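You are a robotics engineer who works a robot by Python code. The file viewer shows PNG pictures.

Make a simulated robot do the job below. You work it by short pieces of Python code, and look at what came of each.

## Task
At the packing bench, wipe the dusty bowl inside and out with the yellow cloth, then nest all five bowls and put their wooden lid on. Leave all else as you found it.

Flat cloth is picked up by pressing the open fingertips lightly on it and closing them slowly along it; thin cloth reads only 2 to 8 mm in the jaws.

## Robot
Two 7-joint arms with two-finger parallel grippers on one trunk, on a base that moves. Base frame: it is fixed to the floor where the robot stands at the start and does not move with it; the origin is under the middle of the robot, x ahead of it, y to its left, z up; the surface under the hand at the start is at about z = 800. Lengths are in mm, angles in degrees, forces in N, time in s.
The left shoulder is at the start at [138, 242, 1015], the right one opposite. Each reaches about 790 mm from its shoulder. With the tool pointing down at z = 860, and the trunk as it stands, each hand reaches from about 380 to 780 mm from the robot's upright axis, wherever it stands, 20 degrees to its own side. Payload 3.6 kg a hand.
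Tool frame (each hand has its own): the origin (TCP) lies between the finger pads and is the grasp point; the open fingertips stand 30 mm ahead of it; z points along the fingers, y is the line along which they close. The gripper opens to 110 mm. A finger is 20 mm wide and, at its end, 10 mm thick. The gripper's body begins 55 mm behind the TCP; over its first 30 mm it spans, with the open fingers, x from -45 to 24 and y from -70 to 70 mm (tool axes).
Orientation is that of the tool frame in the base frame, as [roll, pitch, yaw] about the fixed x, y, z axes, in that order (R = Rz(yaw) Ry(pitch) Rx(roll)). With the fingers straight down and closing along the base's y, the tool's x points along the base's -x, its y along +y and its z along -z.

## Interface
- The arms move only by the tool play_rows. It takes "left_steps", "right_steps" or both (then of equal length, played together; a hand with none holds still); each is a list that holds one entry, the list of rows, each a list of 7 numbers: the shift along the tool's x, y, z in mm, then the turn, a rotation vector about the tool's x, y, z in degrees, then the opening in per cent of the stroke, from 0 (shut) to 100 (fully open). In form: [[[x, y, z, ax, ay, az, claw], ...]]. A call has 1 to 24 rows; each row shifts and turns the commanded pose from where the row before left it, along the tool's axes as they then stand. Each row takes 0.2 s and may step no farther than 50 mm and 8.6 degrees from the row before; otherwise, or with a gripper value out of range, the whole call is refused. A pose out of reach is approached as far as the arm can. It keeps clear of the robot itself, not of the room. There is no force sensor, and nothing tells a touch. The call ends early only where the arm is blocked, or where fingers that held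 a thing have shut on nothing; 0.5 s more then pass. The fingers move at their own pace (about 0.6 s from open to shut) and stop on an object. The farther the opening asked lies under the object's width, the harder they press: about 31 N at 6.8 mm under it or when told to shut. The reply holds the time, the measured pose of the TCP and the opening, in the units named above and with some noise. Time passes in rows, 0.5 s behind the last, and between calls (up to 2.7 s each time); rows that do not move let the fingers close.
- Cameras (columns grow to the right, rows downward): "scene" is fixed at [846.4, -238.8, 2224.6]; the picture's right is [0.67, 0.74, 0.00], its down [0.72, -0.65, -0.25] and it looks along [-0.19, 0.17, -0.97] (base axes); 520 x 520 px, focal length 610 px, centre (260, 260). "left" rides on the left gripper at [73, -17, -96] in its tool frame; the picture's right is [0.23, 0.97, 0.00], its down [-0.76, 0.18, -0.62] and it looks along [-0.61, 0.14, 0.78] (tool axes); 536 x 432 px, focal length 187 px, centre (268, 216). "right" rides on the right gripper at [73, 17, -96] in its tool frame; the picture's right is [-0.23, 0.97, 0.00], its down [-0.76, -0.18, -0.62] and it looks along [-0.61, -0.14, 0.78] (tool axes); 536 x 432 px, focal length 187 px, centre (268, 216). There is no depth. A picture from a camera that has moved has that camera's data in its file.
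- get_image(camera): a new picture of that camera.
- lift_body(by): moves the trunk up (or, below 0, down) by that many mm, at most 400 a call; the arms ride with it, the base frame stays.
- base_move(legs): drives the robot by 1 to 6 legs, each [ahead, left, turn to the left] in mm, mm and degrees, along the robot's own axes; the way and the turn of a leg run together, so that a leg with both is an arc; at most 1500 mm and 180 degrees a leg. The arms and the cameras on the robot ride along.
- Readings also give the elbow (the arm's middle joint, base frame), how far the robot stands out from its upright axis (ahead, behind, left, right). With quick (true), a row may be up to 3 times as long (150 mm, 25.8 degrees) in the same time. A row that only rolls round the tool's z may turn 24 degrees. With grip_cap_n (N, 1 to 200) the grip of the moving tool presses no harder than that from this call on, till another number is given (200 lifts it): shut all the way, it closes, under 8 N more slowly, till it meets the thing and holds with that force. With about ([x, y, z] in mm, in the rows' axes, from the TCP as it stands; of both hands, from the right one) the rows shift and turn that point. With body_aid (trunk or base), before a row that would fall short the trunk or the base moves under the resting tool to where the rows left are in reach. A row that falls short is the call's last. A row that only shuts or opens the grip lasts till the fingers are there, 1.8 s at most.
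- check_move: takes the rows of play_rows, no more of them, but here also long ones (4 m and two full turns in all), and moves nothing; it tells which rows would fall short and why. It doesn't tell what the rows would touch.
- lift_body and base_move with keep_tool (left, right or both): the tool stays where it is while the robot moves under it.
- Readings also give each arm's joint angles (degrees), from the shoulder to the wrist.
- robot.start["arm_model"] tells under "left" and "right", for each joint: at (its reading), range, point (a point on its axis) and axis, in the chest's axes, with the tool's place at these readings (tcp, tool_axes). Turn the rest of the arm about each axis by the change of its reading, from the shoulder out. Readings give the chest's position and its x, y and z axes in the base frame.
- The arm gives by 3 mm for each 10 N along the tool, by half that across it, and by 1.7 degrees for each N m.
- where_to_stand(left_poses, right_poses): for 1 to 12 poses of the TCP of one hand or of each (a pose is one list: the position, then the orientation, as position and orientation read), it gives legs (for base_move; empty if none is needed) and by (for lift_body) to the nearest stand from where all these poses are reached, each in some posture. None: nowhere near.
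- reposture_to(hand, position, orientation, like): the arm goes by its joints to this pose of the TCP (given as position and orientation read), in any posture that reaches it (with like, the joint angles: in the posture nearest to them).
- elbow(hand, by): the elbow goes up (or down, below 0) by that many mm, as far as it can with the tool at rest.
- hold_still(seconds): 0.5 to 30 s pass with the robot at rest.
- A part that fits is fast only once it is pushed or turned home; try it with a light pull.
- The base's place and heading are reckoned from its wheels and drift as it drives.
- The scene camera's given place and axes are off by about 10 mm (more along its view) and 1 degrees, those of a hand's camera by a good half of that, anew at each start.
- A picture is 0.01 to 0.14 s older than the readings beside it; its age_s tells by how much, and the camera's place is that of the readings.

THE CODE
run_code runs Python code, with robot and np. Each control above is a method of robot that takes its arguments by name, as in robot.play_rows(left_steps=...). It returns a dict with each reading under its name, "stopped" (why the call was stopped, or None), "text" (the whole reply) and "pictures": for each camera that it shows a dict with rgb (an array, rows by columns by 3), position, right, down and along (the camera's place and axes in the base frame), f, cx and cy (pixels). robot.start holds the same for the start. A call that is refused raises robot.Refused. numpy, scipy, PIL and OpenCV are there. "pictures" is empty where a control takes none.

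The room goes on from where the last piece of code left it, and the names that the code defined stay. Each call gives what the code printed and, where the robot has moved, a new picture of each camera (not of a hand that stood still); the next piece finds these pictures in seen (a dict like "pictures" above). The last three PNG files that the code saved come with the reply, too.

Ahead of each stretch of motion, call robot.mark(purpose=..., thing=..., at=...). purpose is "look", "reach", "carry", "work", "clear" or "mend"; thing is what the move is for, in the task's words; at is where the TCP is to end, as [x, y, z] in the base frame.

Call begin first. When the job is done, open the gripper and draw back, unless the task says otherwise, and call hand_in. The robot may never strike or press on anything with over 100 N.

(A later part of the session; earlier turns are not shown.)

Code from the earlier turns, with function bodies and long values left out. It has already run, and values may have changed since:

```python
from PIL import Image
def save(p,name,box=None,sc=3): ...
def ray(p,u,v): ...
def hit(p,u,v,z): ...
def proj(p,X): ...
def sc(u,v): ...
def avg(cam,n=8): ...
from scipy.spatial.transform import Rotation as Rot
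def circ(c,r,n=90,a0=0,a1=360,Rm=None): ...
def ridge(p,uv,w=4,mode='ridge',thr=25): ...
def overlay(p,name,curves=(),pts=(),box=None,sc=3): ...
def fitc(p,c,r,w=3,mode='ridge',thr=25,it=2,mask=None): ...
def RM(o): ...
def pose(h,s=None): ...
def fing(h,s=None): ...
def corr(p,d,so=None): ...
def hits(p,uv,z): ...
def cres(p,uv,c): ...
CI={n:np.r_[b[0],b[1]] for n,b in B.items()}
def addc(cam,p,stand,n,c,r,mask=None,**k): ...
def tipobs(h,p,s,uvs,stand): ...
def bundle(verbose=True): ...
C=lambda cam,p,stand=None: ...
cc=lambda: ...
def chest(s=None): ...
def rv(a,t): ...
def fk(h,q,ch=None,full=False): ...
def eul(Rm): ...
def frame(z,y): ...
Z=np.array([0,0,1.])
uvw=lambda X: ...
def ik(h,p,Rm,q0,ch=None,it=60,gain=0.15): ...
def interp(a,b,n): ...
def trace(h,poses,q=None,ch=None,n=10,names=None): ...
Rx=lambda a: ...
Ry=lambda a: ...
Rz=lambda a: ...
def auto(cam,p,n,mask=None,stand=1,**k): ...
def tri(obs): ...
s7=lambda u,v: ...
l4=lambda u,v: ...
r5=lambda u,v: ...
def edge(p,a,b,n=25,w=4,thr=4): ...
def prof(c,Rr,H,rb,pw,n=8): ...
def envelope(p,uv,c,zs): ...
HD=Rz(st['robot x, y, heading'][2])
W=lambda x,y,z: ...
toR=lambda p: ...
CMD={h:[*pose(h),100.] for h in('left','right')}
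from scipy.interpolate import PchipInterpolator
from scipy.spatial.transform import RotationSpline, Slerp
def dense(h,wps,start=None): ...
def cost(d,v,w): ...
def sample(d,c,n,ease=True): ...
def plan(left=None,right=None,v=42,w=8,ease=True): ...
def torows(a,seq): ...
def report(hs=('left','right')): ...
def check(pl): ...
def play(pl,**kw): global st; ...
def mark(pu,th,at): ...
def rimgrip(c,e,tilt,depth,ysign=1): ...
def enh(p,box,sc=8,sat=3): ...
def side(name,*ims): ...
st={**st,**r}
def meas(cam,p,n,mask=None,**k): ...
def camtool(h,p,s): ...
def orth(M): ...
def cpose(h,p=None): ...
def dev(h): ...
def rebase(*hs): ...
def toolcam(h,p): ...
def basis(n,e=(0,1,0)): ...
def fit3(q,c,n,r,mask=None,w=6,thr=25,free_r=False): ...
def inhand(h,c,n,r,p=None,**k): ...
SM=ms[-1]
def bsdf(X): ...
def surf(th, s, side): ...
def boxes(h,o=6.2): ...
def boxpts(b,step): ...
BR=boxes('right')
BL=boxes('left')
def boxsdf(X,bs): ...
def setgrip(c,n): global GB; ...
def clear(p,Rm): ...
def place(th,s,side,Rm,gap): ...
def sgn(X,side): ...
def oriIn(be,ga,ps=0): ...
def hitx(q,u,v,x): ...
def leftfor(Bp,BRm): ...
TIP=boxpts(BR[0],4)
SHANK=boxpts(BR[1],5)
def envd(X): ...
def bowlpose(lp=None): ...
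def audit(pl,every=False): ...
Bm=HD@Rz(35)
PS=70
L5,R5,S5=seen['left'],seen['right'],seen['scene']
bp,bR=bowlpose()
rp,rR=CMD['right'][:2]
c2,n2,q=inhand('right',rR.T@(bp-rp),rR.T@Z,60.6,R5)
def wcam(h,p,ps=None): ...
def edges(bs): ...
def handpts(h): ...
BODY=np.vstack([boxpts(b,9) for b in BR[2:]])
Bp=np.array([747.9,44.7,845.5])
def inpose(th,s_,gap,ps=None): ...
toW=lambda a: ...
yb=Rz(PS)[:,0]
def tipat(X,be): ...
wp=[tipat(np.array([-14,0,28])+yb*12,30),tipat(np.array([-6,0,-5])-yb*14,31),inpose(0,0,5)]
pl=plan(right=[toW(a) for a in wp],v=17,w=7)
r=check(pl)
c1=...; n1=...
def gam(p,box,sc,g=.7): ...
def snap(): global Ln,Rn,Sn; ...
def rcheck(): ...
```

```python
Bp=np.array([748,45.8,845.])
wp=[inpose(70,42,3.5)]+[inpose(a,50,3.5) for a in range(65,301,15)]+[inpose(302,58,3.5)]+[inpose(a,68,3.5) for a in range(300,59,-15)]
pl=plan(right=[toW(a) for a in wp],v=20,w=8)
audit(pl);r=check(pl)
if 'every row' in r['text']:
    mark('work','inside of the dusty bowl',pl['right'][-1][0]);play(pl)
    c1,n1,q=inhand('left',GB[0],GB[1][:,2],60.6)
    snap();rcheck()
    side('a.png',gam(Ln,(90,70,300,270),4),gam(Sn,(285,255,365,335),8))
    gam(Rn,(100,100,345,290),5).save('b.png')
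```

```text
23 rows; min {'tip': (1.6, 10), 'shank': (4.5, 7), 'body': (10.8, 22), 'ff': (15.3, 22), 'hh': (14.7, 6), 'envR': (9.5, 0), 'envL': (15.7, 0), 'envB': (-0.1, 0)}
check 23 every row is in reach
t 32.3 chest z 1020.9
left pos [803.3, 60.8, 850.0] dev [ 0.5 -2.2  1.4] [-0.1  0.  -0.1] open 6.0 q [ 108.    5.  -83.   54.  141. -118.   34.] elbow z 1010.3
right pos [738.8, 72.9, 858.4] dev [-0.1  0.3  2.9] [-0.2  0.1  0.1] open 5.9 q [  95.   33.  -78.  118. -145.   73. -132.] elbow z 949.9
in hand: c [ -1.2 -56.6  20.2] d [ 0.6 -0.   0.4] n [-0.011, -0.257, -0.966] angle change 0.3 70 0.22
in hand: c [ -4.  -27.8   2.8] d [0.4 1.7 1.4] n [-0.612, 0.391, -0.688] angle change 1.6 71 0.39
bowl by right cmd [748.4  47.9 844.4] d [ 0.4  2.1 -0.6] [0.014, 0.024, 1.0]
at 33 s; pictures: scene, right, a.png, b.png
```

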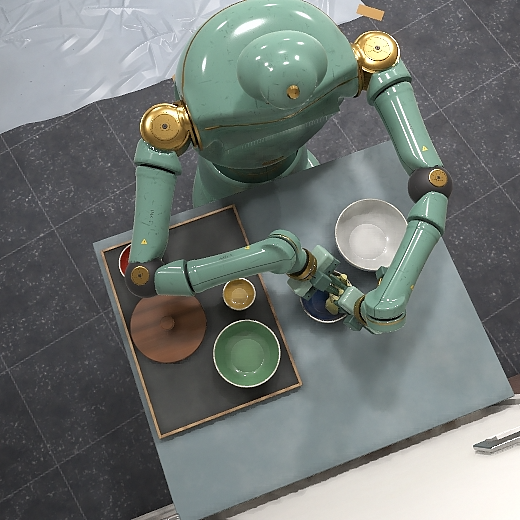

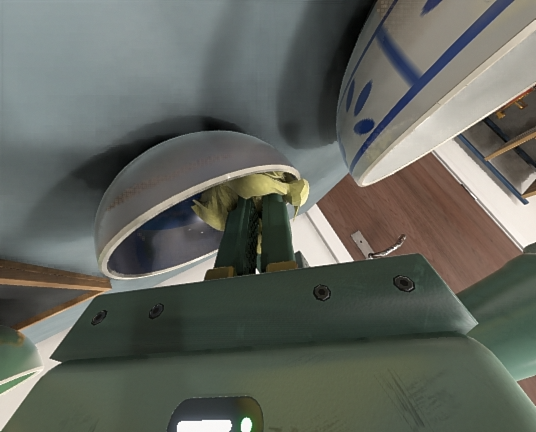

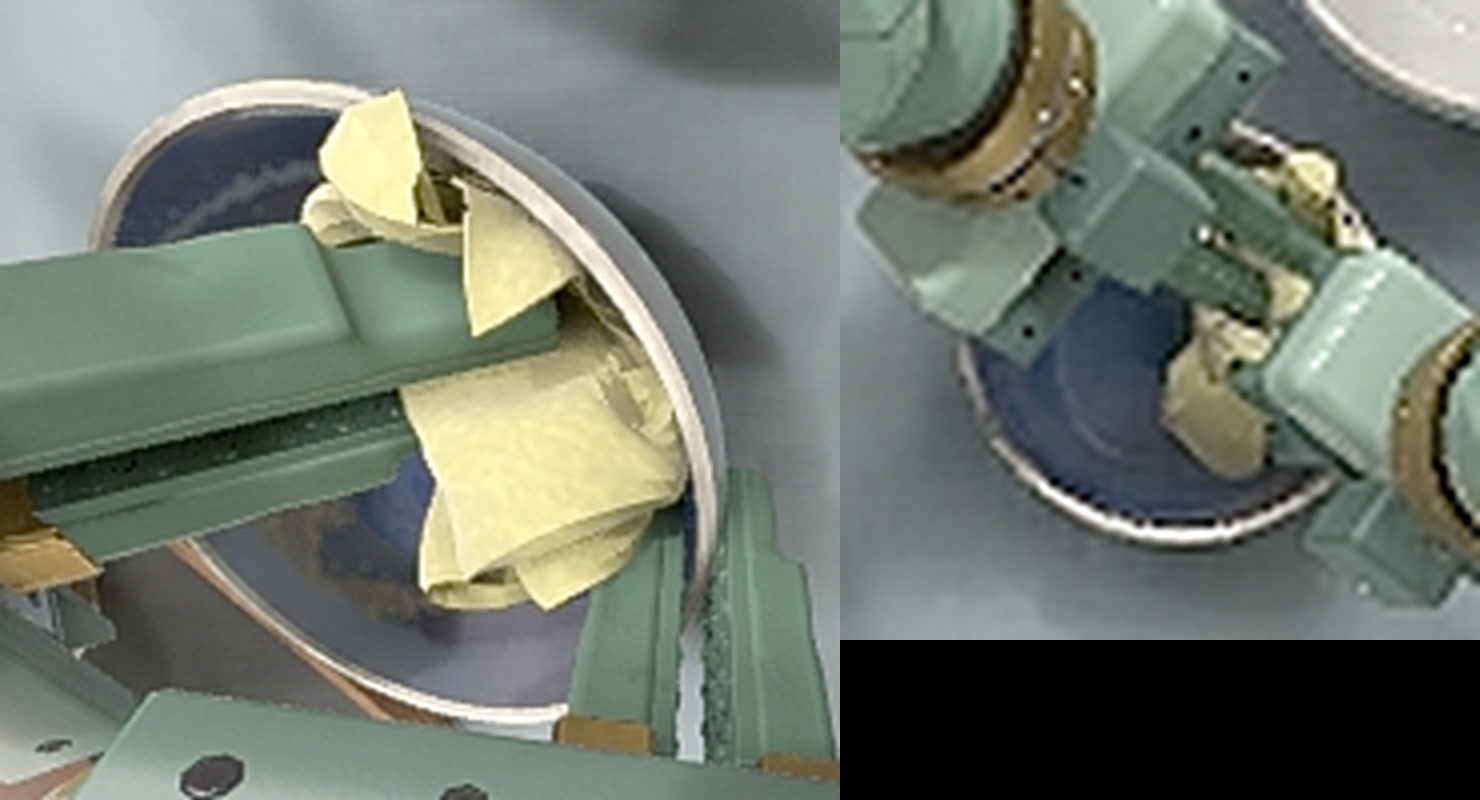

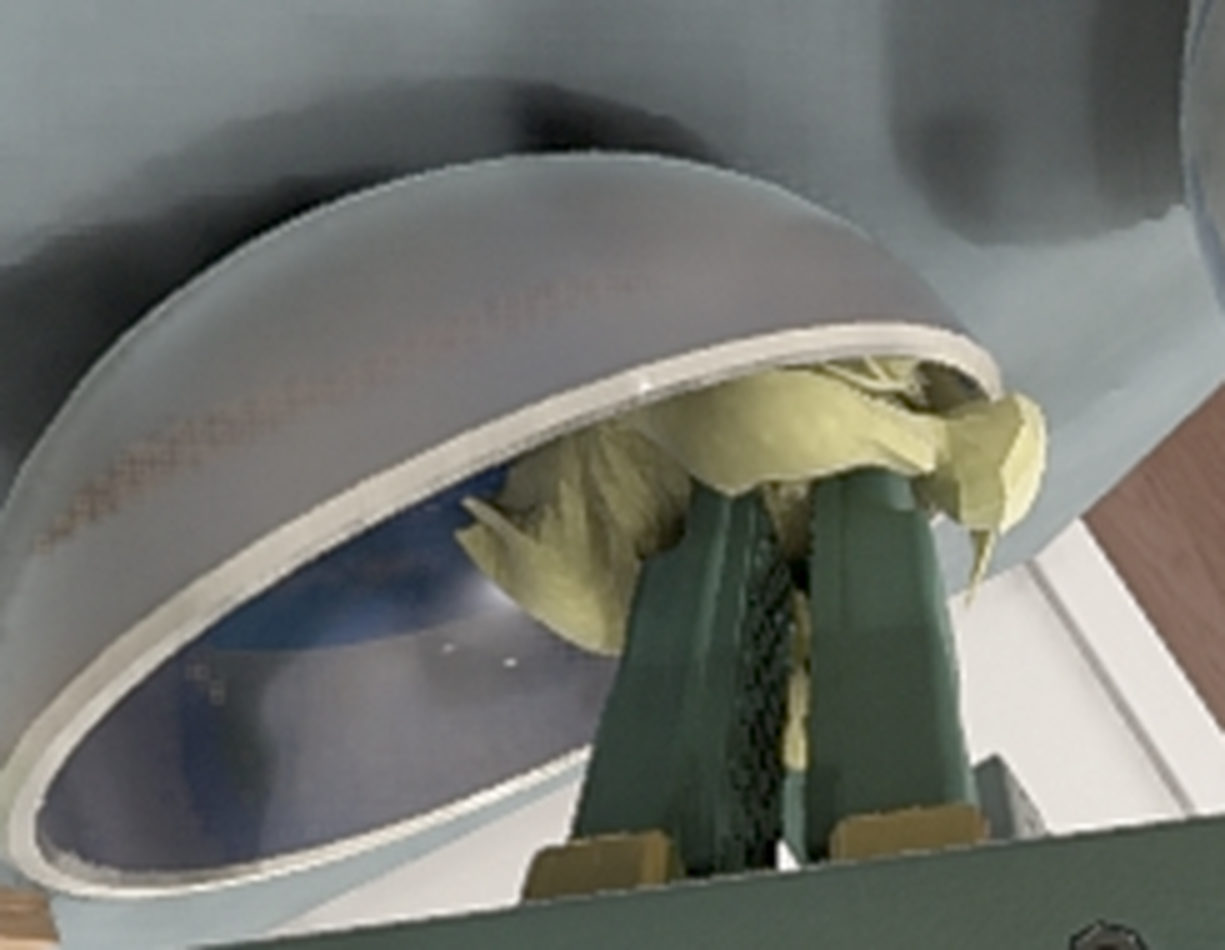

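```python
Bp=np.array([748.2,46.5,844.8])
def inpose(th,s_,gap,ps=None,hh=11):
    X,N=surf(th,s_,1);c_=X+N*np.array([11,11,0]);be=32+.55*c_[0]
    for k in range(8):
        Rm=oriIn(be,c_[1]*.3,PS if ps is None else ps);p=place(th,s_,1,Rm,gap);cl=clear(p,Rm)
        if cl['hh']>=hh:break
        be+=max(.5,(hh-cl['hh'])/1.5)
    if cl['shank']<2: p=p+N*(2-cl['shank'])
    return p,Rm
psf=lambda a:float(np.interp(a,[150,280],[70,25]))
wp=[inpose(a,77,3,psf(a)) for a in range(65,306,15)]+[inpose(a,56,3,25) for a in range(305,224,-16)]+[inpose(a,66,3,25) for a in range(225,306,16)]+[inpose(a,62,3,25) for a in range(290,199,-15)]
pl=plan(right=[toW(a) for a in wp],v=20,w=8)
audit(pl);r=check(pl)
```

```text
29 rows; min {'tip': (1.7, 15), 'shank': (5.3, 27), 'body': (7.2, 15), 'ff': (11.2, 15), 'hh': (10.1, 17), 'envR': (12.7, 15), 'envL': (15.7, 0), 'envB': (-0.1, 0)}
check 29 every row is in reach
at 33 s; pictures: scene
```

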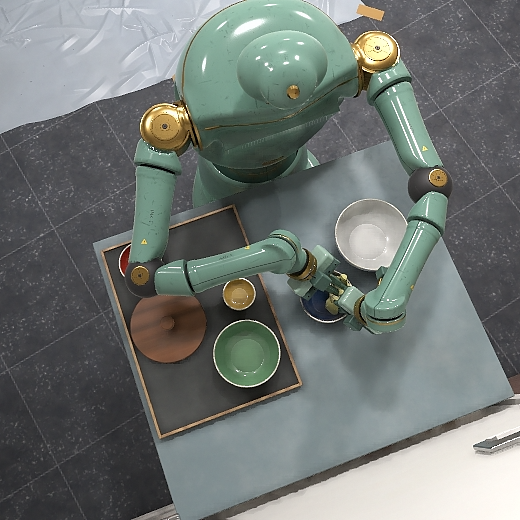

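```python
def look(rb=(100,100,400,290)):
    global c1,n1
    snap();c1,n1,q=inhand('left',GB[0],GB[1][:,2],60.6,Ln)
    side('a.png',gam(Ln,(90,70,300,270),4),gam(Sn,(285,255,365,335),8))
    gam(Rn,rb,4).save('b.png')
mark('work','inside of the dusty bowl',pl['right'][-1][0]);play(pl)
look();rcheck()
```

```text
t 36.2 chest z 1022.6
left pos [805.0, 60.6, 849.1] dev [-0.2 -1.9  1.7] [-0.1  0.1  0.4] open 6.0 q [ 108.    4.  -83.   54.  141. -118.   34.] elbow z 1013.9
right pos [756.4, 18.8, 862.3] dev [-0.1  1.5  3.2] [ 0.  -0.2  0.1] open 6.3 q [ 107.   31.  -92.  119. -164.   89.  -76.] elbow z 1002.0
t 39.3 chest z 1022.6
left pos [804.7, 60.5, 849.1] dev [ 0.9 -0.8  2. ] [-0.1 -0.1  0.1] open 6.0 q [ 108.    5.  -83.   54.  141. -118.   34.] elbow z 1009.2
right pos [709.8, 28.7, 861.7] dev [-0.2  0.9  2. ] [ 0.2 -0.2  0.2] open 5.8 q [ 115.   26.  -91.  108. -129.  101.  -98.] elbow z 1046.8
in hand: c [ -1.9 -56.7  20.4] d [-0.1 -0.1  0.5] n [-0.015, -0.257, -0.966] angle change 0.5 75 0.17
in hand: c [-6.  35.9 22.3] d [-1.3 -1.9  0.2] n [-0.168, 0.188, -0.968] angle change 0.9 79 0.15
bowl by right cmd [747.6  44.3 844.5] d [-0.6 -2.2 -0.3] [0.015, 0.004, 1.0]
at 39 s; pictures: scene, right, a.png, b.png
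```

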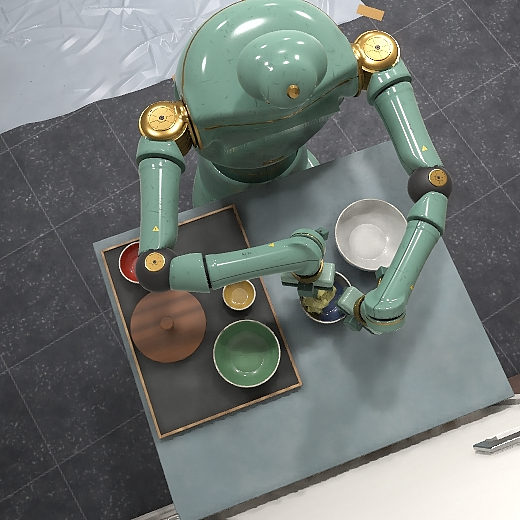

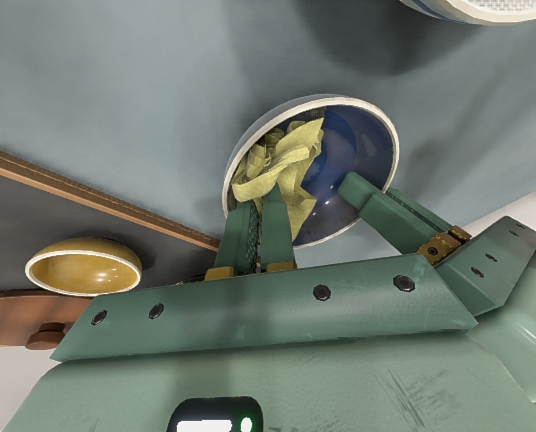

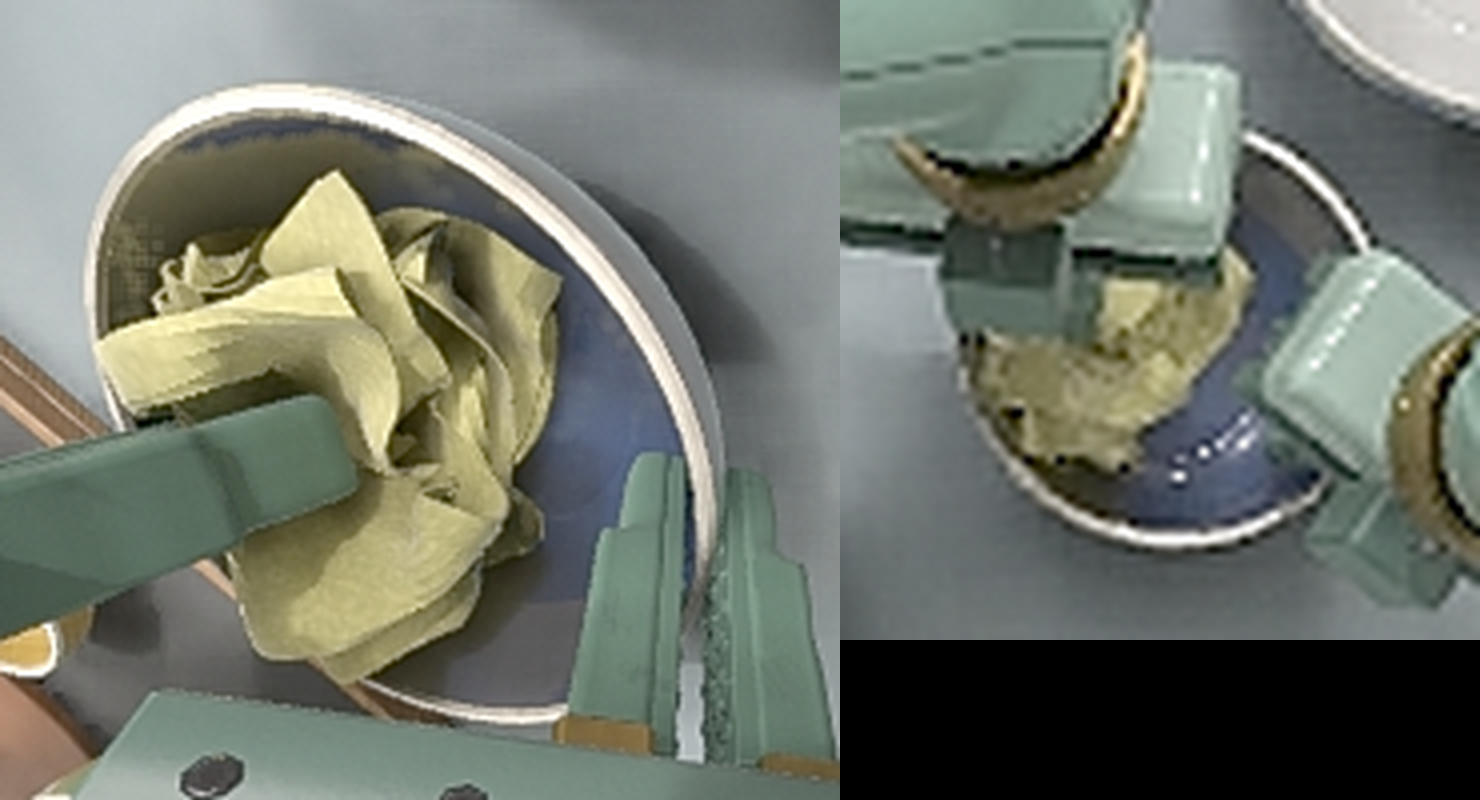

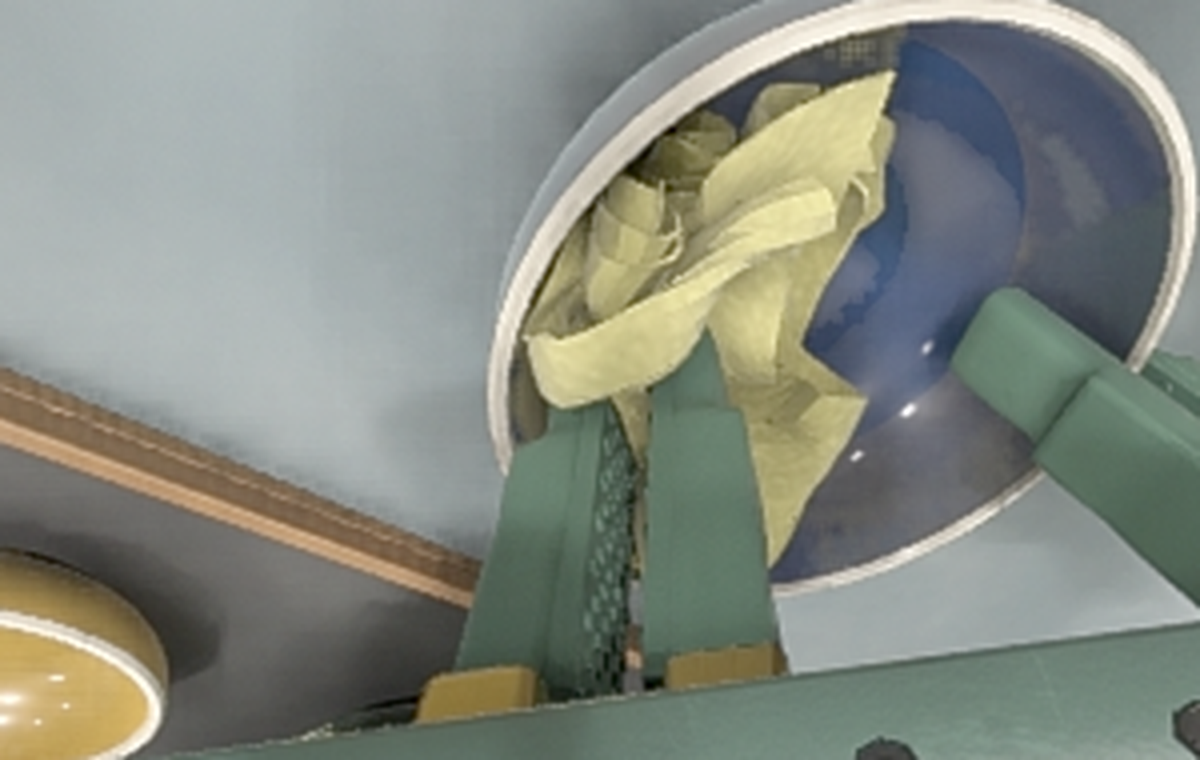

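```python
setgrip(c1,n1)
OFF=np.array([748.,45.5,844.7])-bowlpose()[0];print(OFF)
def lathe(PL,d,ua):
    d=HD@np.array(d,float);d/=np.linalg.norm(d)
    up=Z-d*d[2];up/=np.linalg.norm(up); near=np.cross(d,up)   # toward robot
    u=up*np.cos(np.radians(ua))+near*np.sin(np.radians(ua))
    return W(*PL),frame(d,u),u     # roll 0: finger under the contact
def outpose(lp,th,s_,gap,k=0.8,yaw=0,mx=55):
    bp,bR=bowlpose(lp);X,N=surf(th,s_,-1)
    er=np.array([np.cos(np.radians(th)),np.sin(np.radians(th)),0]);el=np.degrees(np.arctan2(-N[2],N@er));el=np.radians(min(mx,el))
    n=er*np.cos(el)-Z*np.sin(el)
    Rm=frame(-n,Z+er*.3)@Rz(yaw)
    return bp+OFF+bR@place(th,s_,-1,Rm,gap),bR@Rm,0
def both(LT,th,s_,gap=5,**k):
    lp=(LT[0],LT[1]@Rz(th),0)
    return lp,outpose(lp,th,s_,gap,**k)
LT=lathe((560,20,1000),(0.3,-0.95,0.1),30)
print(HD.T@LT[2],(bowlpose(both(LT,90,70)[0])[1].T@LT[2]))
for d,ua in[((0.3,-.95,.1),30),((0.0,-1,.1),30),((0.5,-.85,.1),30)]:
    print(d,ua);LT=lathe((560,20,1000),d,ua)
    seq=[both(LT,th,s_) for th,s_ in[(150,30),(90,40),(20,50),(100,50),(180,50),(260,50),(340,50),(330,72),(250,72),(180,72),(100,72),(30,72)]]
    trace('left',[a[0] for a in seq]);trace('right',[a[1] for a in seq])
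```

```text
[ 2.9 -0.5  0.1]
[-0.5 -0.1  0.9] [ 0.  1. -0.]
(0.3, -0.95, 0.1) 30
left 0 [ 66.  35. -41. 116. 104. -33.  71.] err 0.0 elbow [694. 528. 848.]
left 1 [ 73.  40. -51. 116. 109. -23. 125.] err 0.0 elbow [707. 546. 879.]
left 2 [ 89.  46. -71. 116. 146.  -9. 157.] err 0.0 elbow [724. 565. 942.]
left 3 [ 77.  42. -57. 116. 114. -18. 110.] err 0.0 elbow [713. 553. 898.]
left 4 [ 65.  34. -40. 116. 103. -34.  41.] err 0.0 elbow [692. 525. 843.]
left 5 [ 59.  27. -31. 116. 101. -45. -35.] err 0.0 elbow [675. 498. 813.]
left 6 [  56.   21.  -25.  116.  100.  -53. -113.] err 0.0 elbow [660. 474. 793.]
left 7 [  56.   21.  -25.  116.  100.  -53. -103.] err 0.0 elbow [661. 474. 794.]
left 8 [ 59.  26. -30. 116. 101. -46. -25.] err 0.0 elbow [674. 496. 811.]
left 9 [ 62.  31. -36. 116. 102. -38.  43.] err 0.0 elbow [686. 515. 831.]
left 10 [ 69.  38. -46. 116. 106. -27. 118.] err 0.0 elbow [702. 538. 865.]
left 11 [ 87.  46. -69. 116. 139. -10. 155.] err 0.0 elbow [723. 564. 937.]
right 0 [  92.   36.  -37.   97.  -91.   84. -168.] err 32.1 elbow [ 443. -249.  958.]
right 1 [ 102.   35.  -50.   97. -100.   80. -160.] err 38.4 elbow [ 459. -244. 1003.]
right 2 [ 126.   31.  -79.  100. -107.   86. -153.] err 0.0 elbow [ 467. -221. 1104.]
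right 3 [ 124.   37.  -72.   97.  -93.   75. -151.] err 0.0 elbow [ 444. -244. 1091.]
right 4 [ 114.   42.  -58.   99.  -82.   84. -170.] err 23.7 elbow [ 425. -265. 1050.]
right 5 [ 120.   45.  -69.  107.  -87.   86. -170.] err 62.5 elbow [ 413. -269. 1071.]
right 6 [ 134.   33.  -89.  103.  -95.   81. -161.] err 51.3 elbow [ 447. -225. 1133.]
right 7 [ 146.   20.  -96.  105. -108.   93. -150.] err 0.0 elbow [ 466. -159. 1195.]
right 8 [ 141.   34.  -83.  109.  -95.   93. -166.] err 0.0 elbow [ 427. -222. 1165.]
right 9 [ 137.   35.  -75.  100.  -93.   92. -160.] err 0.0 elbow [ 431. -229. 1148.]
right 10 [ 140.   24.  -83.   91. -105.   92. -143.] err 0.0 elbow [ 464. -183. 1173.]
right 11 [ 144.   15.  -94.   93. -111.   95. -142.] err 0.0 elbow [ 484. -141. 1189.]
(0.0, -1, 0.1) 30
left 0 [ 64.  24. -30. 101. 133. -63.  58.] err 0.0 elbow [691. 475. 828.]
left 1 [ 66.  25. -33. 101. 135. -61. 116.] err 0.0 elbow [695. 483. 835.]
left 2 [ 77.  36. -52. 101. 153. -46. 168.] err 0.0 elbow [720. 523. 891.]
left 3 [ 63.  22. -28. 101. 132. -65. 110.] err 0.0 elbow [687. 469. 823.]
left 4 [ 58.   7. -12. 101. 124. -87.  43.] err 0.0 elbow [652. 403. 790.]
left 5 [ 56.  -1.  -5. 101. 122. -97. -32.] err 0.0 elbow [636. 370. 785.]
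left 6 [  56.   -3.   -3.  101.  121. -100. -111.] err 0.0 elbow [630. 359. 785.]
left 7 [  57.    3.   -9.  101.  123.  -91. -105.] err 0.0 elbow [645. 388. 787.]
left 8 [ 60.  15. -20. 101. 127. -75. -34.] err 0.0 elbow [671. 440. 804.]
left 9 [ 63.  21. -27. 101. 131. -67.  31.] err 0.0 elbow [685. 465. 820.]
left 10 [ 66.  26. -34. 101. 136. -60. 105.] err 0.0 elbow [696. 485. 837.]
left 11 [ 74.  34. -48. 101. 148. -49. 162.] err 0.0 elbow [715. 516. 878.]
right 0 [ 107.   50.  -59.  114.  -87.   58. -142.] err 0.0 elbow [ 388. -286. 1021.]
right 1 [ 118.   45.  -70.  113. -105.   61. -123.] err 0.0 elbow [ 410. -272. 1061.]
right 2 [ 136.   31.  -87.  107. -112.   84. -126.] err 0.0 elbow [ 454. -214. 1142.]
right 3 [ 131.   40.  -77.  110. -108.   73. -120.] err 0.0 elbow [ 424. -249. 1117.]
right 4 [ 124.   47.  -67.  113.  -89.   71. -140.] err 0.0 elbow [ 399. -272. 1085.]
right 5 [ 128.   41.  -74.  114.  -93.   83. -150.] err 0.0 elbow [ 421. -255. 1105.]
right 6 [ 134.   32.  -86.  110. -108.   87. -136.] err 0.0 elbow [ 452. -218. 1137.]
right 7 [ 147.   13.  -96.  102. -112.  103. -135.] err 0.0 elbow [ 482. -128. 1202.]
right 8 [ 143.   28.  -81.  112. -104.   99. -141.] err 0.0 elbow [ 445. -195. 1180.]
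right 9 [ 140.   32.  -74.  107. -104.   95. -134.] err 0.0 elbow [ 435. -216. 1164.]
right 10 [ 143.   22.  -84.   95. -114.   99. -124.] err 0.0 elbow [ 465. -169. 1187.]
right 11 [ 146.   11.  -96.   91. -116.  104. -129.] err 0.0 elbow [ 490. -118. 1198.]
(0.5, -0.85, 0.1) 30
left 0 [ 62.  33. -41. 124.  60. -33. 109.] err 0.0 elbow [685. 525. 833.]
left 1 [ 51.  17. -24. 124.  72. -53. 154.] err 0.0 elbow [638. 460. 772.]
left 2 [102.  48. -89. 124. 145.  20. 148.] err 94.4 elbow [731. 569. 989.]
left 3 [ 120.   46. -110.  124.  123.   30.   93.] err 0.0 elbow [ 734.  560. 1052.]
left 4 [ 126.   44. -117.  124.  118.   35.   18.] err 0.0 elbow [ 732.  553. 1074.]
left 5 [ 127.   44. -118.  124.  117.   35.  -61.] err 0.0 elbow [ 732.  552. 1077.]
left 6 [ 129.   43. -120.  124.  116.   37. -140.] err 0.0 elbow [ 731.  550. 1085.]
left 7 [ 124.   45. -115.  124.  119.   33. -133.] err 0.0 elbow [ 733.  556. 1067.]
left 8 [111.  48. -99. 124. 133.  24. -68.] err 0.0 elbow [ 733.  566. 1018.]
left 9 [107.  48. -95. 124. 138.  22.  -4.] err 0.0 elbow [ 733.  568. 1006.]
left 10 [105.  48. -92. 124. 141.  21.  73.] err 0.0 elbow [732. 568. 999.]
left 11 [103.  48. -90. 124. 144.  20. 139.] err 0.0 elbow [732. 569. 992.]
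right 0 [  84.   26.  -22.   94. -103.   96. -164.] err 131.3 elbow [ 470. -214.  918.]
right 1 [  97.   30.  -41.   93. -103.   86. -164.] err 125.7 elbow [ 475. -227.  977.]
right 2 [ 128.   33.  -82.   95.  -97.   79. -164.] err 65.1 elbow [ 458. -228. 1107.]
right 3 [ 117.   34.  -64.   90.  -92.   81. -164.] err 48.4 elbow [ 460. -238. 1065.]
right 4 [  98.   29.  -34.  102. -104.  101. -164.] err 103.4 elbow [ 477. -227.  987.]
right 5 [ 107.   36.  -52.  113. -104.   96. -164.] err 125.0 elbow [ 455. -247. 1023.]
right 6 [ 141.   39. -100.  102.  -84.   67. -164.] err 177.6 elbow [ 412. -240. 1149.]
right 7 [ 148.   23. -100.  105.  -99.   84. -163.] err 78.6 elbow [ 451. -174. 1197.]
right 8 [ 138.   42.  -83.  110.  -93.   87. -170.] err 75.0 elbow [ 401. -251. 1142.]
right 9 [ 139.   39.  -82.   97.  -81.   84. -170.] err 68.5 elbow [ 411. -243. 1146.]
right 10 [ 140.   24.  -85.   86.  -95.   88. -160.] err 48.5 elbow [ 465. -184. 1171.]
right 11 [ 143.   18.  -94.   93. -106.   89. -155.] err 0.0 elbow [ 480. -154. 1183.]
at 39 s; pictures: none, as the robot has not moved
```

```python
def keyed(h,keys,n):
    ks=[(0,CMD[h])]+list(keys); t=[k[0] for k in ks]
    if t[-1]<n: ks.append((n,ks[-1][1]));t.append(n)
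    g=[];
    for k in ks: g.append(k[1][2] if len(k[1])>2 else g[-1])
    Pp=PchipInterpolator(t,np.array([k[1][0] for k in ks]));Q=Slerp(t,Rot.from_matrix(np.array([k[1][1] for k in ks])))
    return [(Pp(i),Q(i).as_matrix(),float(np.interp(i,t,g))) for i in range(1,n+1)]
def steps(pl):
    for h,s_ in pl.items():
        r=np.array(torows(CMD[h],s_));print(h,'max step',np.linalg.norm(r[:,:3],axis=1).max().round(1),np.linalg.norm(r[:,3:6],axis=1).max().round(1))
def sim(pl,every=4):
    for h,s_ in pl.items():
        q=np.array(st[h+'_joint angles']);m=0;Q=[];E=[]
        for a in s_:
            q,e=ik(h,a[0],a[1],q);m=max(m,e);Q.append(q);E.append(fk(h,q,None,True)[2][3][2])
        Q=np.array(Q);print(h,'err',round(m,1),'min',Q.min(0).round(),'max',Q.max(0).round(),'elbow',round(min(E)))
LT=lathe((570,30,1005),(0.08,-1,-0.03),25); YAW=15
lp,rp=both(LT,130,0,75,mx=72,yaw=YAW)
l0=CMD['left'];r0=CMD['right']
il=interp(l0,lp,10);ir=interp(r0,rp,10)
print(toR(rp[0]),Rot.from_matrix(l0[1].T@lp[1]).magnitude()*57.3,Rot.from_matrix(r0[1].T@rp[1]).magnitude()*57.3)
n=17
pl={'left':keyed('left',[(3,l0),(5,(l0[0]+Z*35,l0[1])),(9,(l0[0]*.5+lp[0]*.5+Z*40,il[2][1])),(n,lp)],n),
    'right':keyed('right',[(1,(r0[0]+Z*25+Bm[:,0]*3,r0[1])),(3,(r0[0]+Z*100-HD[:,1]*12,ir[0][1])),(7,(W(520,-150,1040),ir[4][1])),(14,rp)],n)}
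steps(pl);audit(pl);sim(pl);r=check(pl)
```

```text
[ 589.8 -138.8 1024.3] 103.93756043949344 83.39029661273601
left max step 26.0 9.1
right max step 38.3 8.3
17 rows; min {'tip': (15.4, 0), 'shank': (31.2, 0), 'body': (83.7, 0), 'ff': (37.2, 1), 'hh': (14.5, 0), 'envR': (50.9, 0), 'envL': (15.7, 0), 'envB': (-0.7, 0)}
left err 0.0 min [  68.    4.  -82.   53.  126. -126.   34.] max [110.  27. -32. 103. 158. -64.  93.] elbow 849
right err 0.0 min [  72.   25.  -91.  101. -125.   56. -165.] max [124.  62. -33. 119. -62. 102. -99.] elbow 897
check 17 every row is in reach
at 39 s; pictures: scene
```

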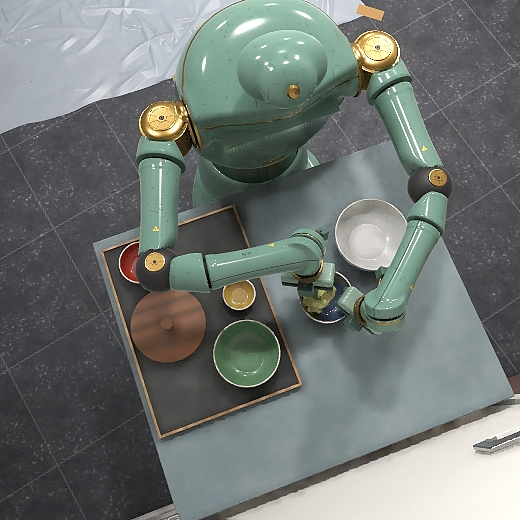

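```python
LT=lathe((570,30,1015),(0.08,-1,-0.14),25); YAW=28
lp,rp=both(LT,130,0,75,mx=70,yaw=YAW)
il=interp(l0,lp,10);ir=interp(r0,rp,10)
n=17
pl={'left':keyed('left',[(2,l0),(4,(l0[0]+Z*30,l0[1])),(8,(l0[0]*.55+lp[0]*.45+Z*40,il[2][1])),(n,lp)],n),
    'right':keyed('right',[(1,(r0[0]+Z*25+Bm[:,0]*3,r0[1])),(3,(r0[0]+Z*100-HD[:,1]*12,ir[0][1])),(7,(W(520,-150,1040),ir[3][1])),(15,rp)],n)}
steps(pl);audit(pl);sim(pl);r=check(pl)
def part(pl,a,b=None): return {h:s_[a:b] for h,s_ in pl.items()}
if 'every row' in r['text']:
    mark('carry','dusty bowl',lp[0]);play(pl)
    snap();c1,n1,q=inhand('left',GB[0],GB[1][:,2],60.6,Ln)
    gam(Ln,(90,70,300,270),5).save('a.png');gam(Rn,(130,40,400,290),4).save('b.png')
```

```text
left max step 26.0 7.8
right max step 38.3 6.5
17 rows; min {'tip': (15.4, 0), 'shank': (31.2, 0), 'body': (83.7, 0), 'ff': (37.3, 1), 'hh': (14.5, 0), 'envR': (50.9, 0), 'envL': (15.7, 0), 'envB': (-0.7, 0)}
left err 0.0 min [  75.    4.  -82.   53.  125. -125.   34.] max [110.  29. -35. 103. 157. -67.  99.] elbow 876
right err 0.0 min [  70.   25.  -91.  102. -125.   54. -155.] max [124.  61. -35. 116. -57. 102. -99.] elbow 892
check 17 every row is in reach
t 44.1 chest z 1022.3
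left pos [767.3, 97.9, 1015.2] dev [ 1.  -1.2  0.3] [ 0.3  0.2 -0.4] open 6.0 q [ 86.  39. -53. 103. 136. -51.  87.] elbow z 931.0
right pos [722.0, -65.1, 1019.2] dev [1.  1.2 3.8] [ 0.1 -0.   0. ] open 5.8 q [  70.   47.  -34.  102.  -62.   57. -152.] elbow z 891.1
in hand: c [ -1.4 -56.9  18.9] d [ 0.5 -0.2 -1.4] n [-0.006, -0.246, -0.969] angle change 0.9 43 0.22
at 44 s; pictures: scene, right, left, a.png, b.png
```

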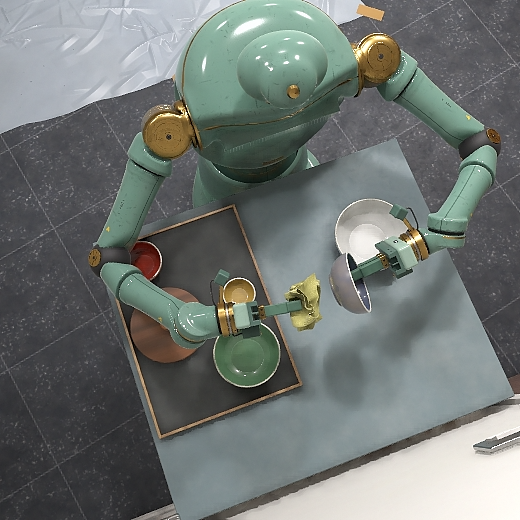

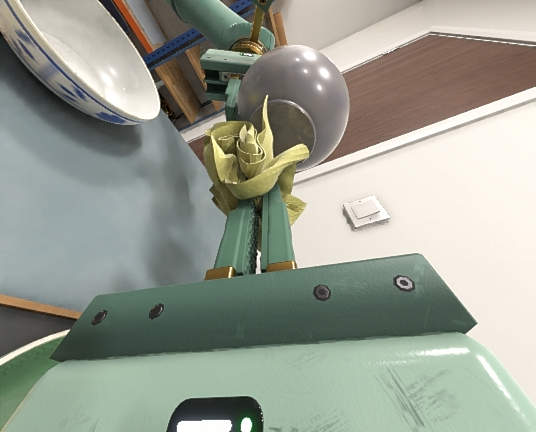

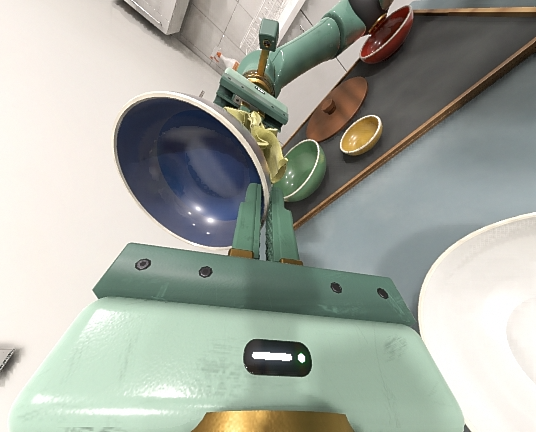

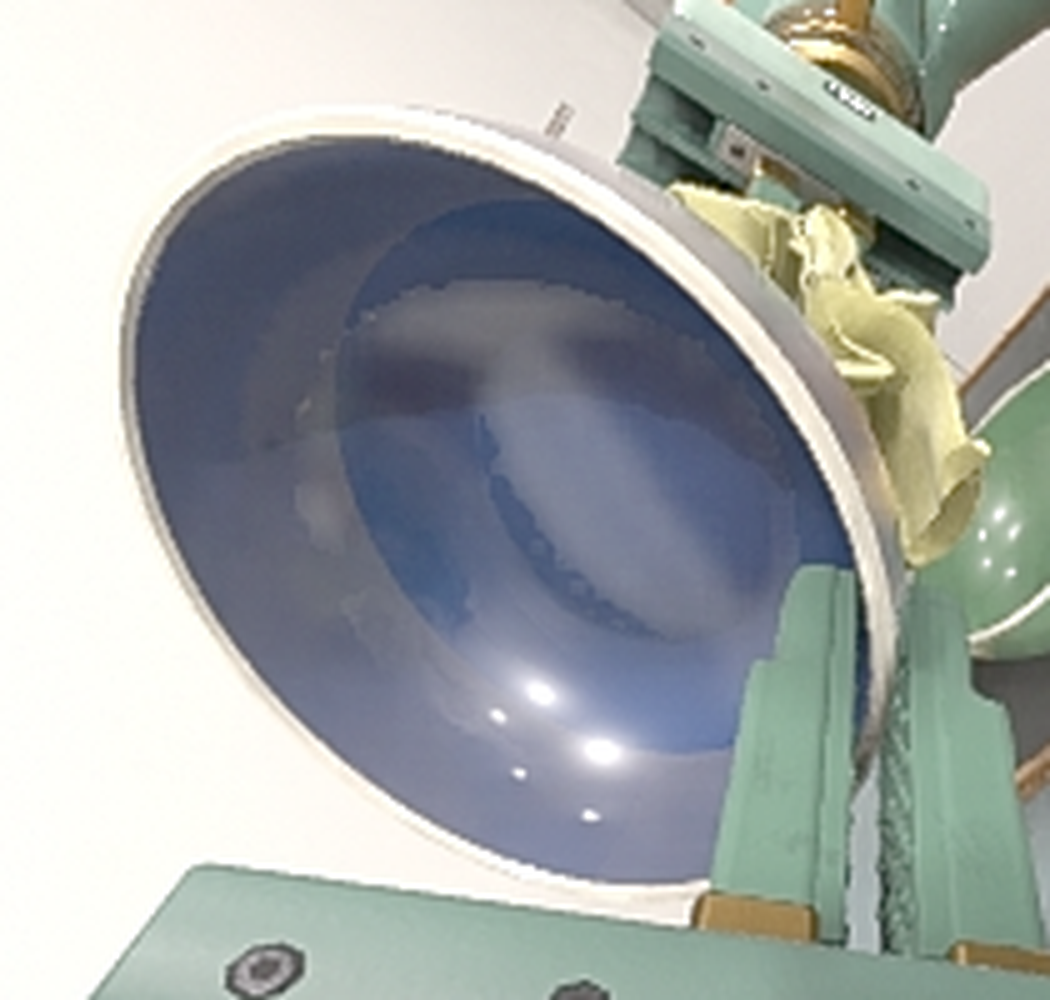

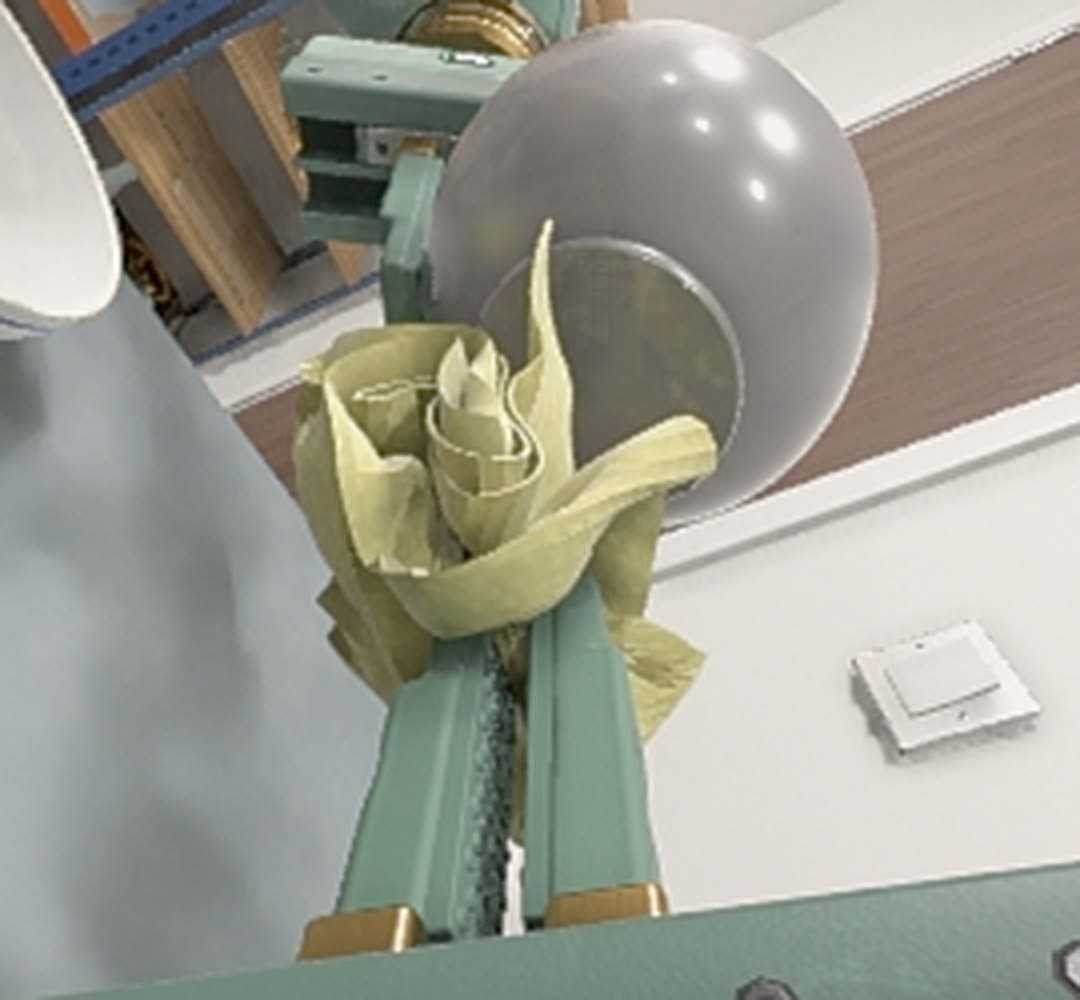

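```python
print(toR(st['right_elbow']),toR(CI['red'][:3]),toR(st['left_elbow']))
meas('scene',Sn,'red',lambda u,v:u>135,w=3)
bp,bR=bowlpose()
def ring(s_,side,bp,bR,n=72): return np.array([surf(t,s_,side)[0] for t in np.linspace(0,360,n,endpoint=False)])@bR.T+bp
overlay(wcam('left',Ln),'a.png',[ring(s_,1,bp,bR) for s_ in(31,52,SM)]+[edges(BR)@CMD['right'][1].T+CMD['right'][0]-OFF],[],(90,0,330,270),4)
overlay(wcam('right',Rn),'b.png',[ring(s_,-1,bp+OFF,bR) for s_ in(33,52,70,SM)]+[handpts('left')+OFF],[],(180,0,380,240),5)
overlay(C('scene',Sn),'c.png',[edges(BR[:1])@CMD['right'][1].T+CMD['right'][0]],[],(255,235,395,345),8)
```

```text
[ 328.1 -459.   891.1] [ 345.5 -399.   844.6] [379.3 419.2 931. ]
scene red [ 398.9 -217.7  844.6] d [-0.9  0.2] 49.0 38 0.31
at 44 s; pictures: a.png, b.png, c.png
```

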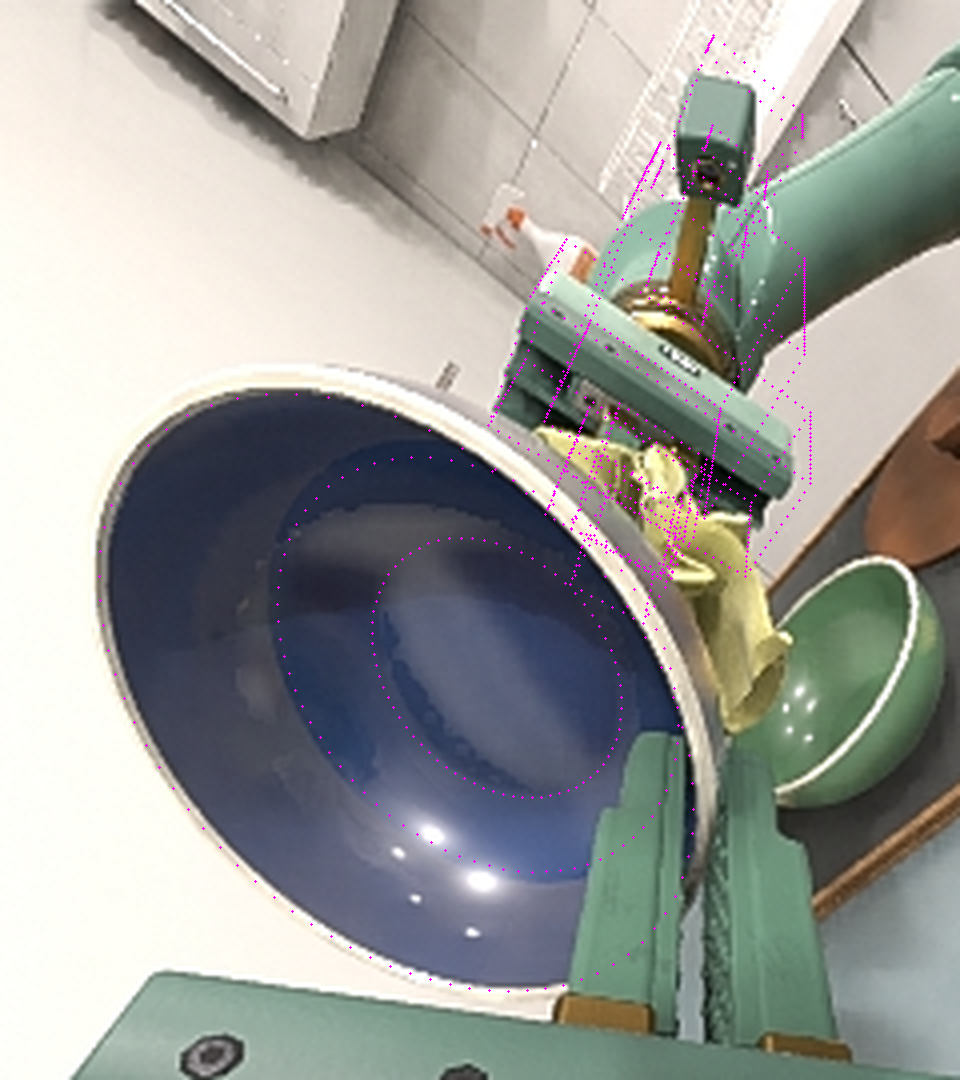

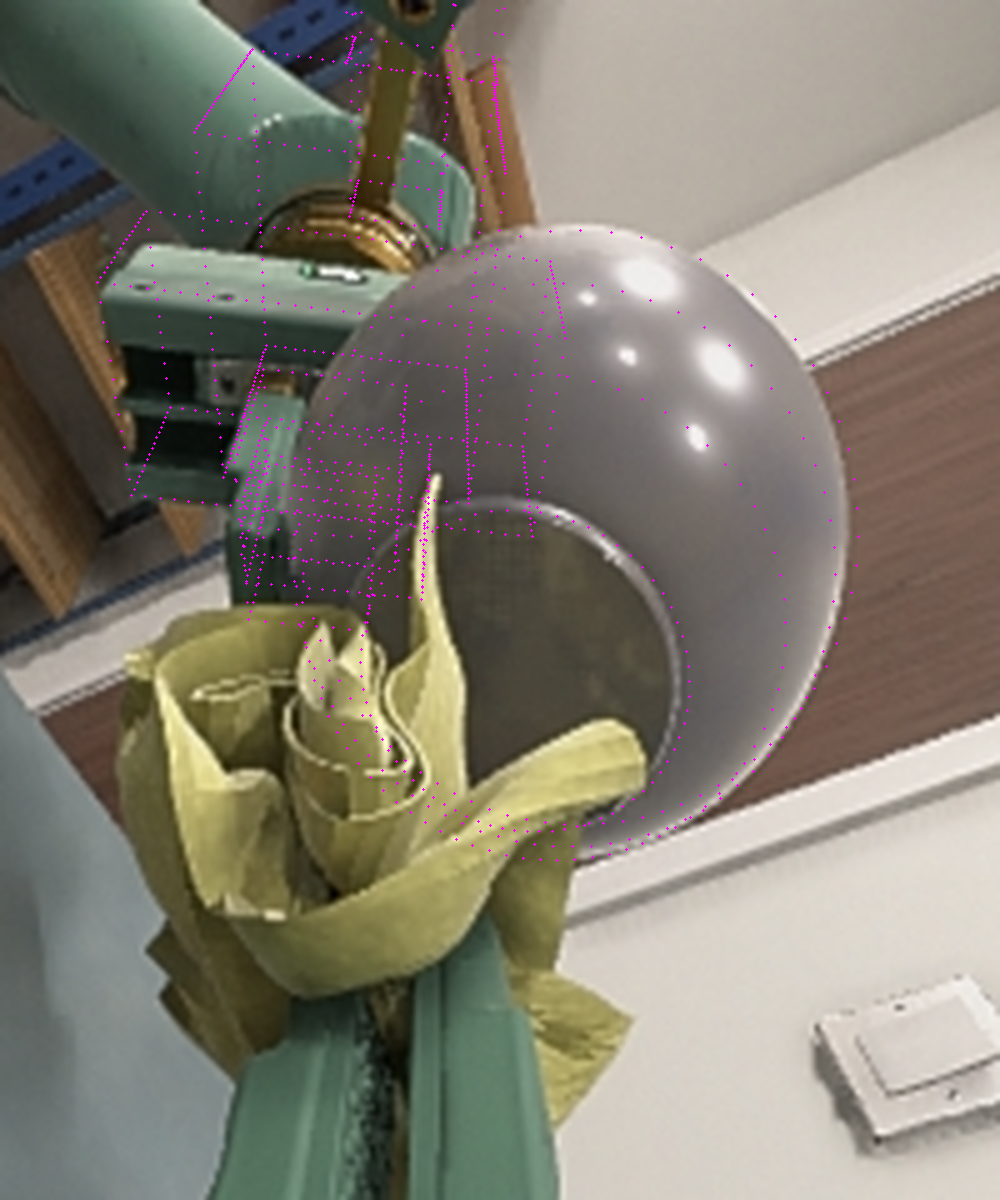

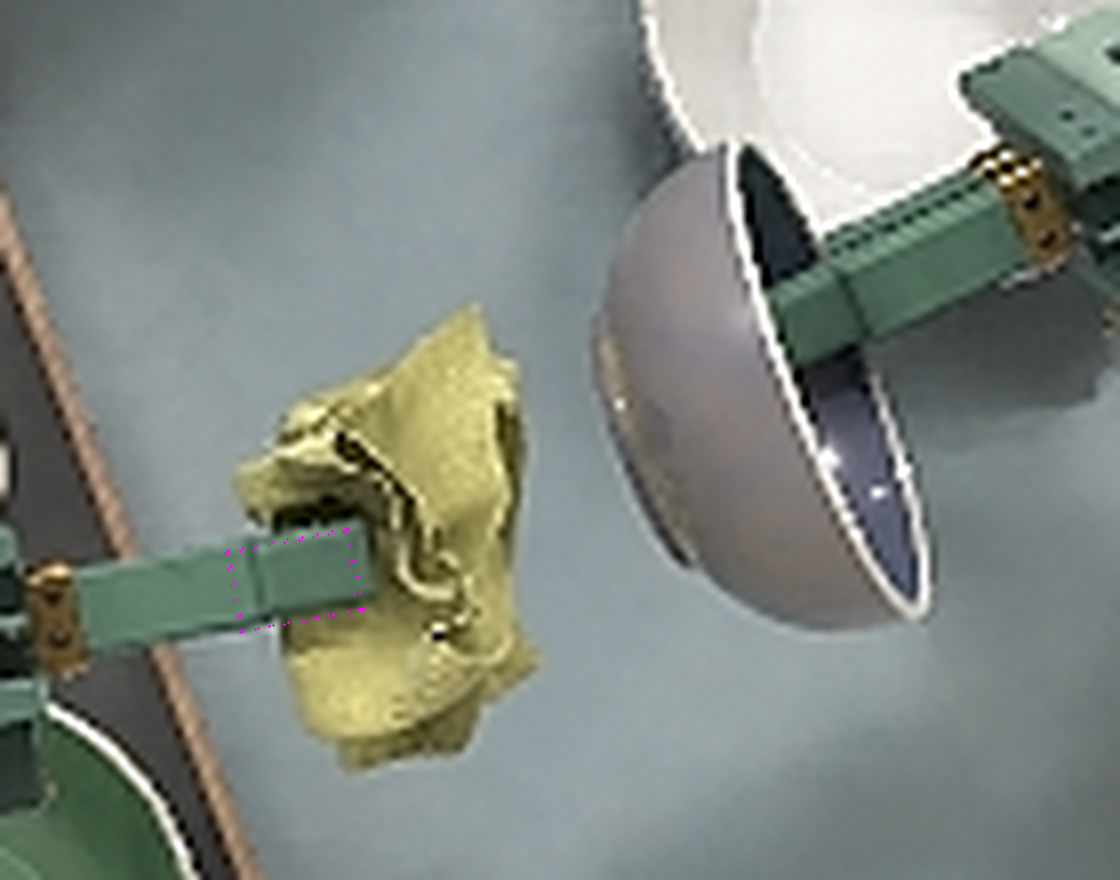

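```python
def torows(a,seq):
    rows=[]
    for b in seq:
        rows.append([float(round(x,4))+0.0 for x in np.r_[a[1].T@(b[0]-a[0]),Rot.from_matrix(a[1].T@b[1]).as_rotvec(degrees=True),np.clip(b[2],0,100)]]); a=b
    return rows
def outpose(lp,th,s_,gap,yaw=0,mx=55,dth=0):
    bp,bR=bowlpose(lp);X,N=surf(th,s_,-1)
    er=np.array([np.cos(np.radians(th)),np.sin(np.radians(th)),0]);el=np.degrees(np.arctan2(-N[2],N@er));el=np.radians(min(mx,el))
    n=er*np.cos(el)-Z*np.sin(el)
    Rm=frame(-n,Z+er*.3)@Rz(yaw)
    return bp+OFF+bR@place(th+dth,s_,-1,Rm,gap),bR@Rm,0
def mk(seq): return {'left':[a[0] for a in seq],'right':[a[1] for a in seq]}
seq=[both(LT,130,0,g,mx=70,yaw=YAW) for g in(50,28,14,8)]
for i in range(1,11): seq.append(both(LT,130-10*i,min(22,5*i),6.5,mx=70,yaw=YAW,dth=54*(i-10)))
for s_,mx in[(32,65),(40,58),(46,51),(51,45)]: seq.append(both(LT,30,s_,6.5,mx=mx,yaw=YAW))
pl=mk(seq);steps(pl);audit(pl)
mark('work','outside of the dusty bowl',pl['right'][-1][0])
r=robot.elbow(hand='right',by=70);st={**st,**r};report()
sim(pl);r=check(pl)
```

```text
left max step 0.0 10.0
right max step 25.8 12.0
18 rows; min {'tip': (5.1, 17), 'shank': (31.0, 9), 'body': (76.6, 10), 'ff': (15.7, 17), 'hh': (84.9, 17), 'envR': (79.9, 10), 'envL': (95.1, 0), 'envB': (88.6, 13)}
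left pos [767.3, 98.2, 1015.1] dev [ 0.9 -0.9  0.3] [ 0.3  0.2 -0.4] open 6.0 q [ 86.  39. -53. 103. 136. -51.  87.] elbow z 931.0
right pos [722.1, -65.5, 1019.4] dev [0.9 0.8 3.8] [ 0.2 -0.   0. ] open 5.8 q [  89.   58.  -63.  102.  -31.   46. -169.] elbow z 959.1
left err 0.0 min [ 83.  37. -78. 103. 132. -55.  88.] max [104.  45. -48. 103. 158. -38. 166.] elbow 914
right err 0.0 min [  87.   34.  -87.   98.  -98.   35. -162.] max [ 132.   54.  -56.  108.  -37.   71. -101.] elbow 943
check 18 every row is in reach
at 45 s; pictures: scene
```

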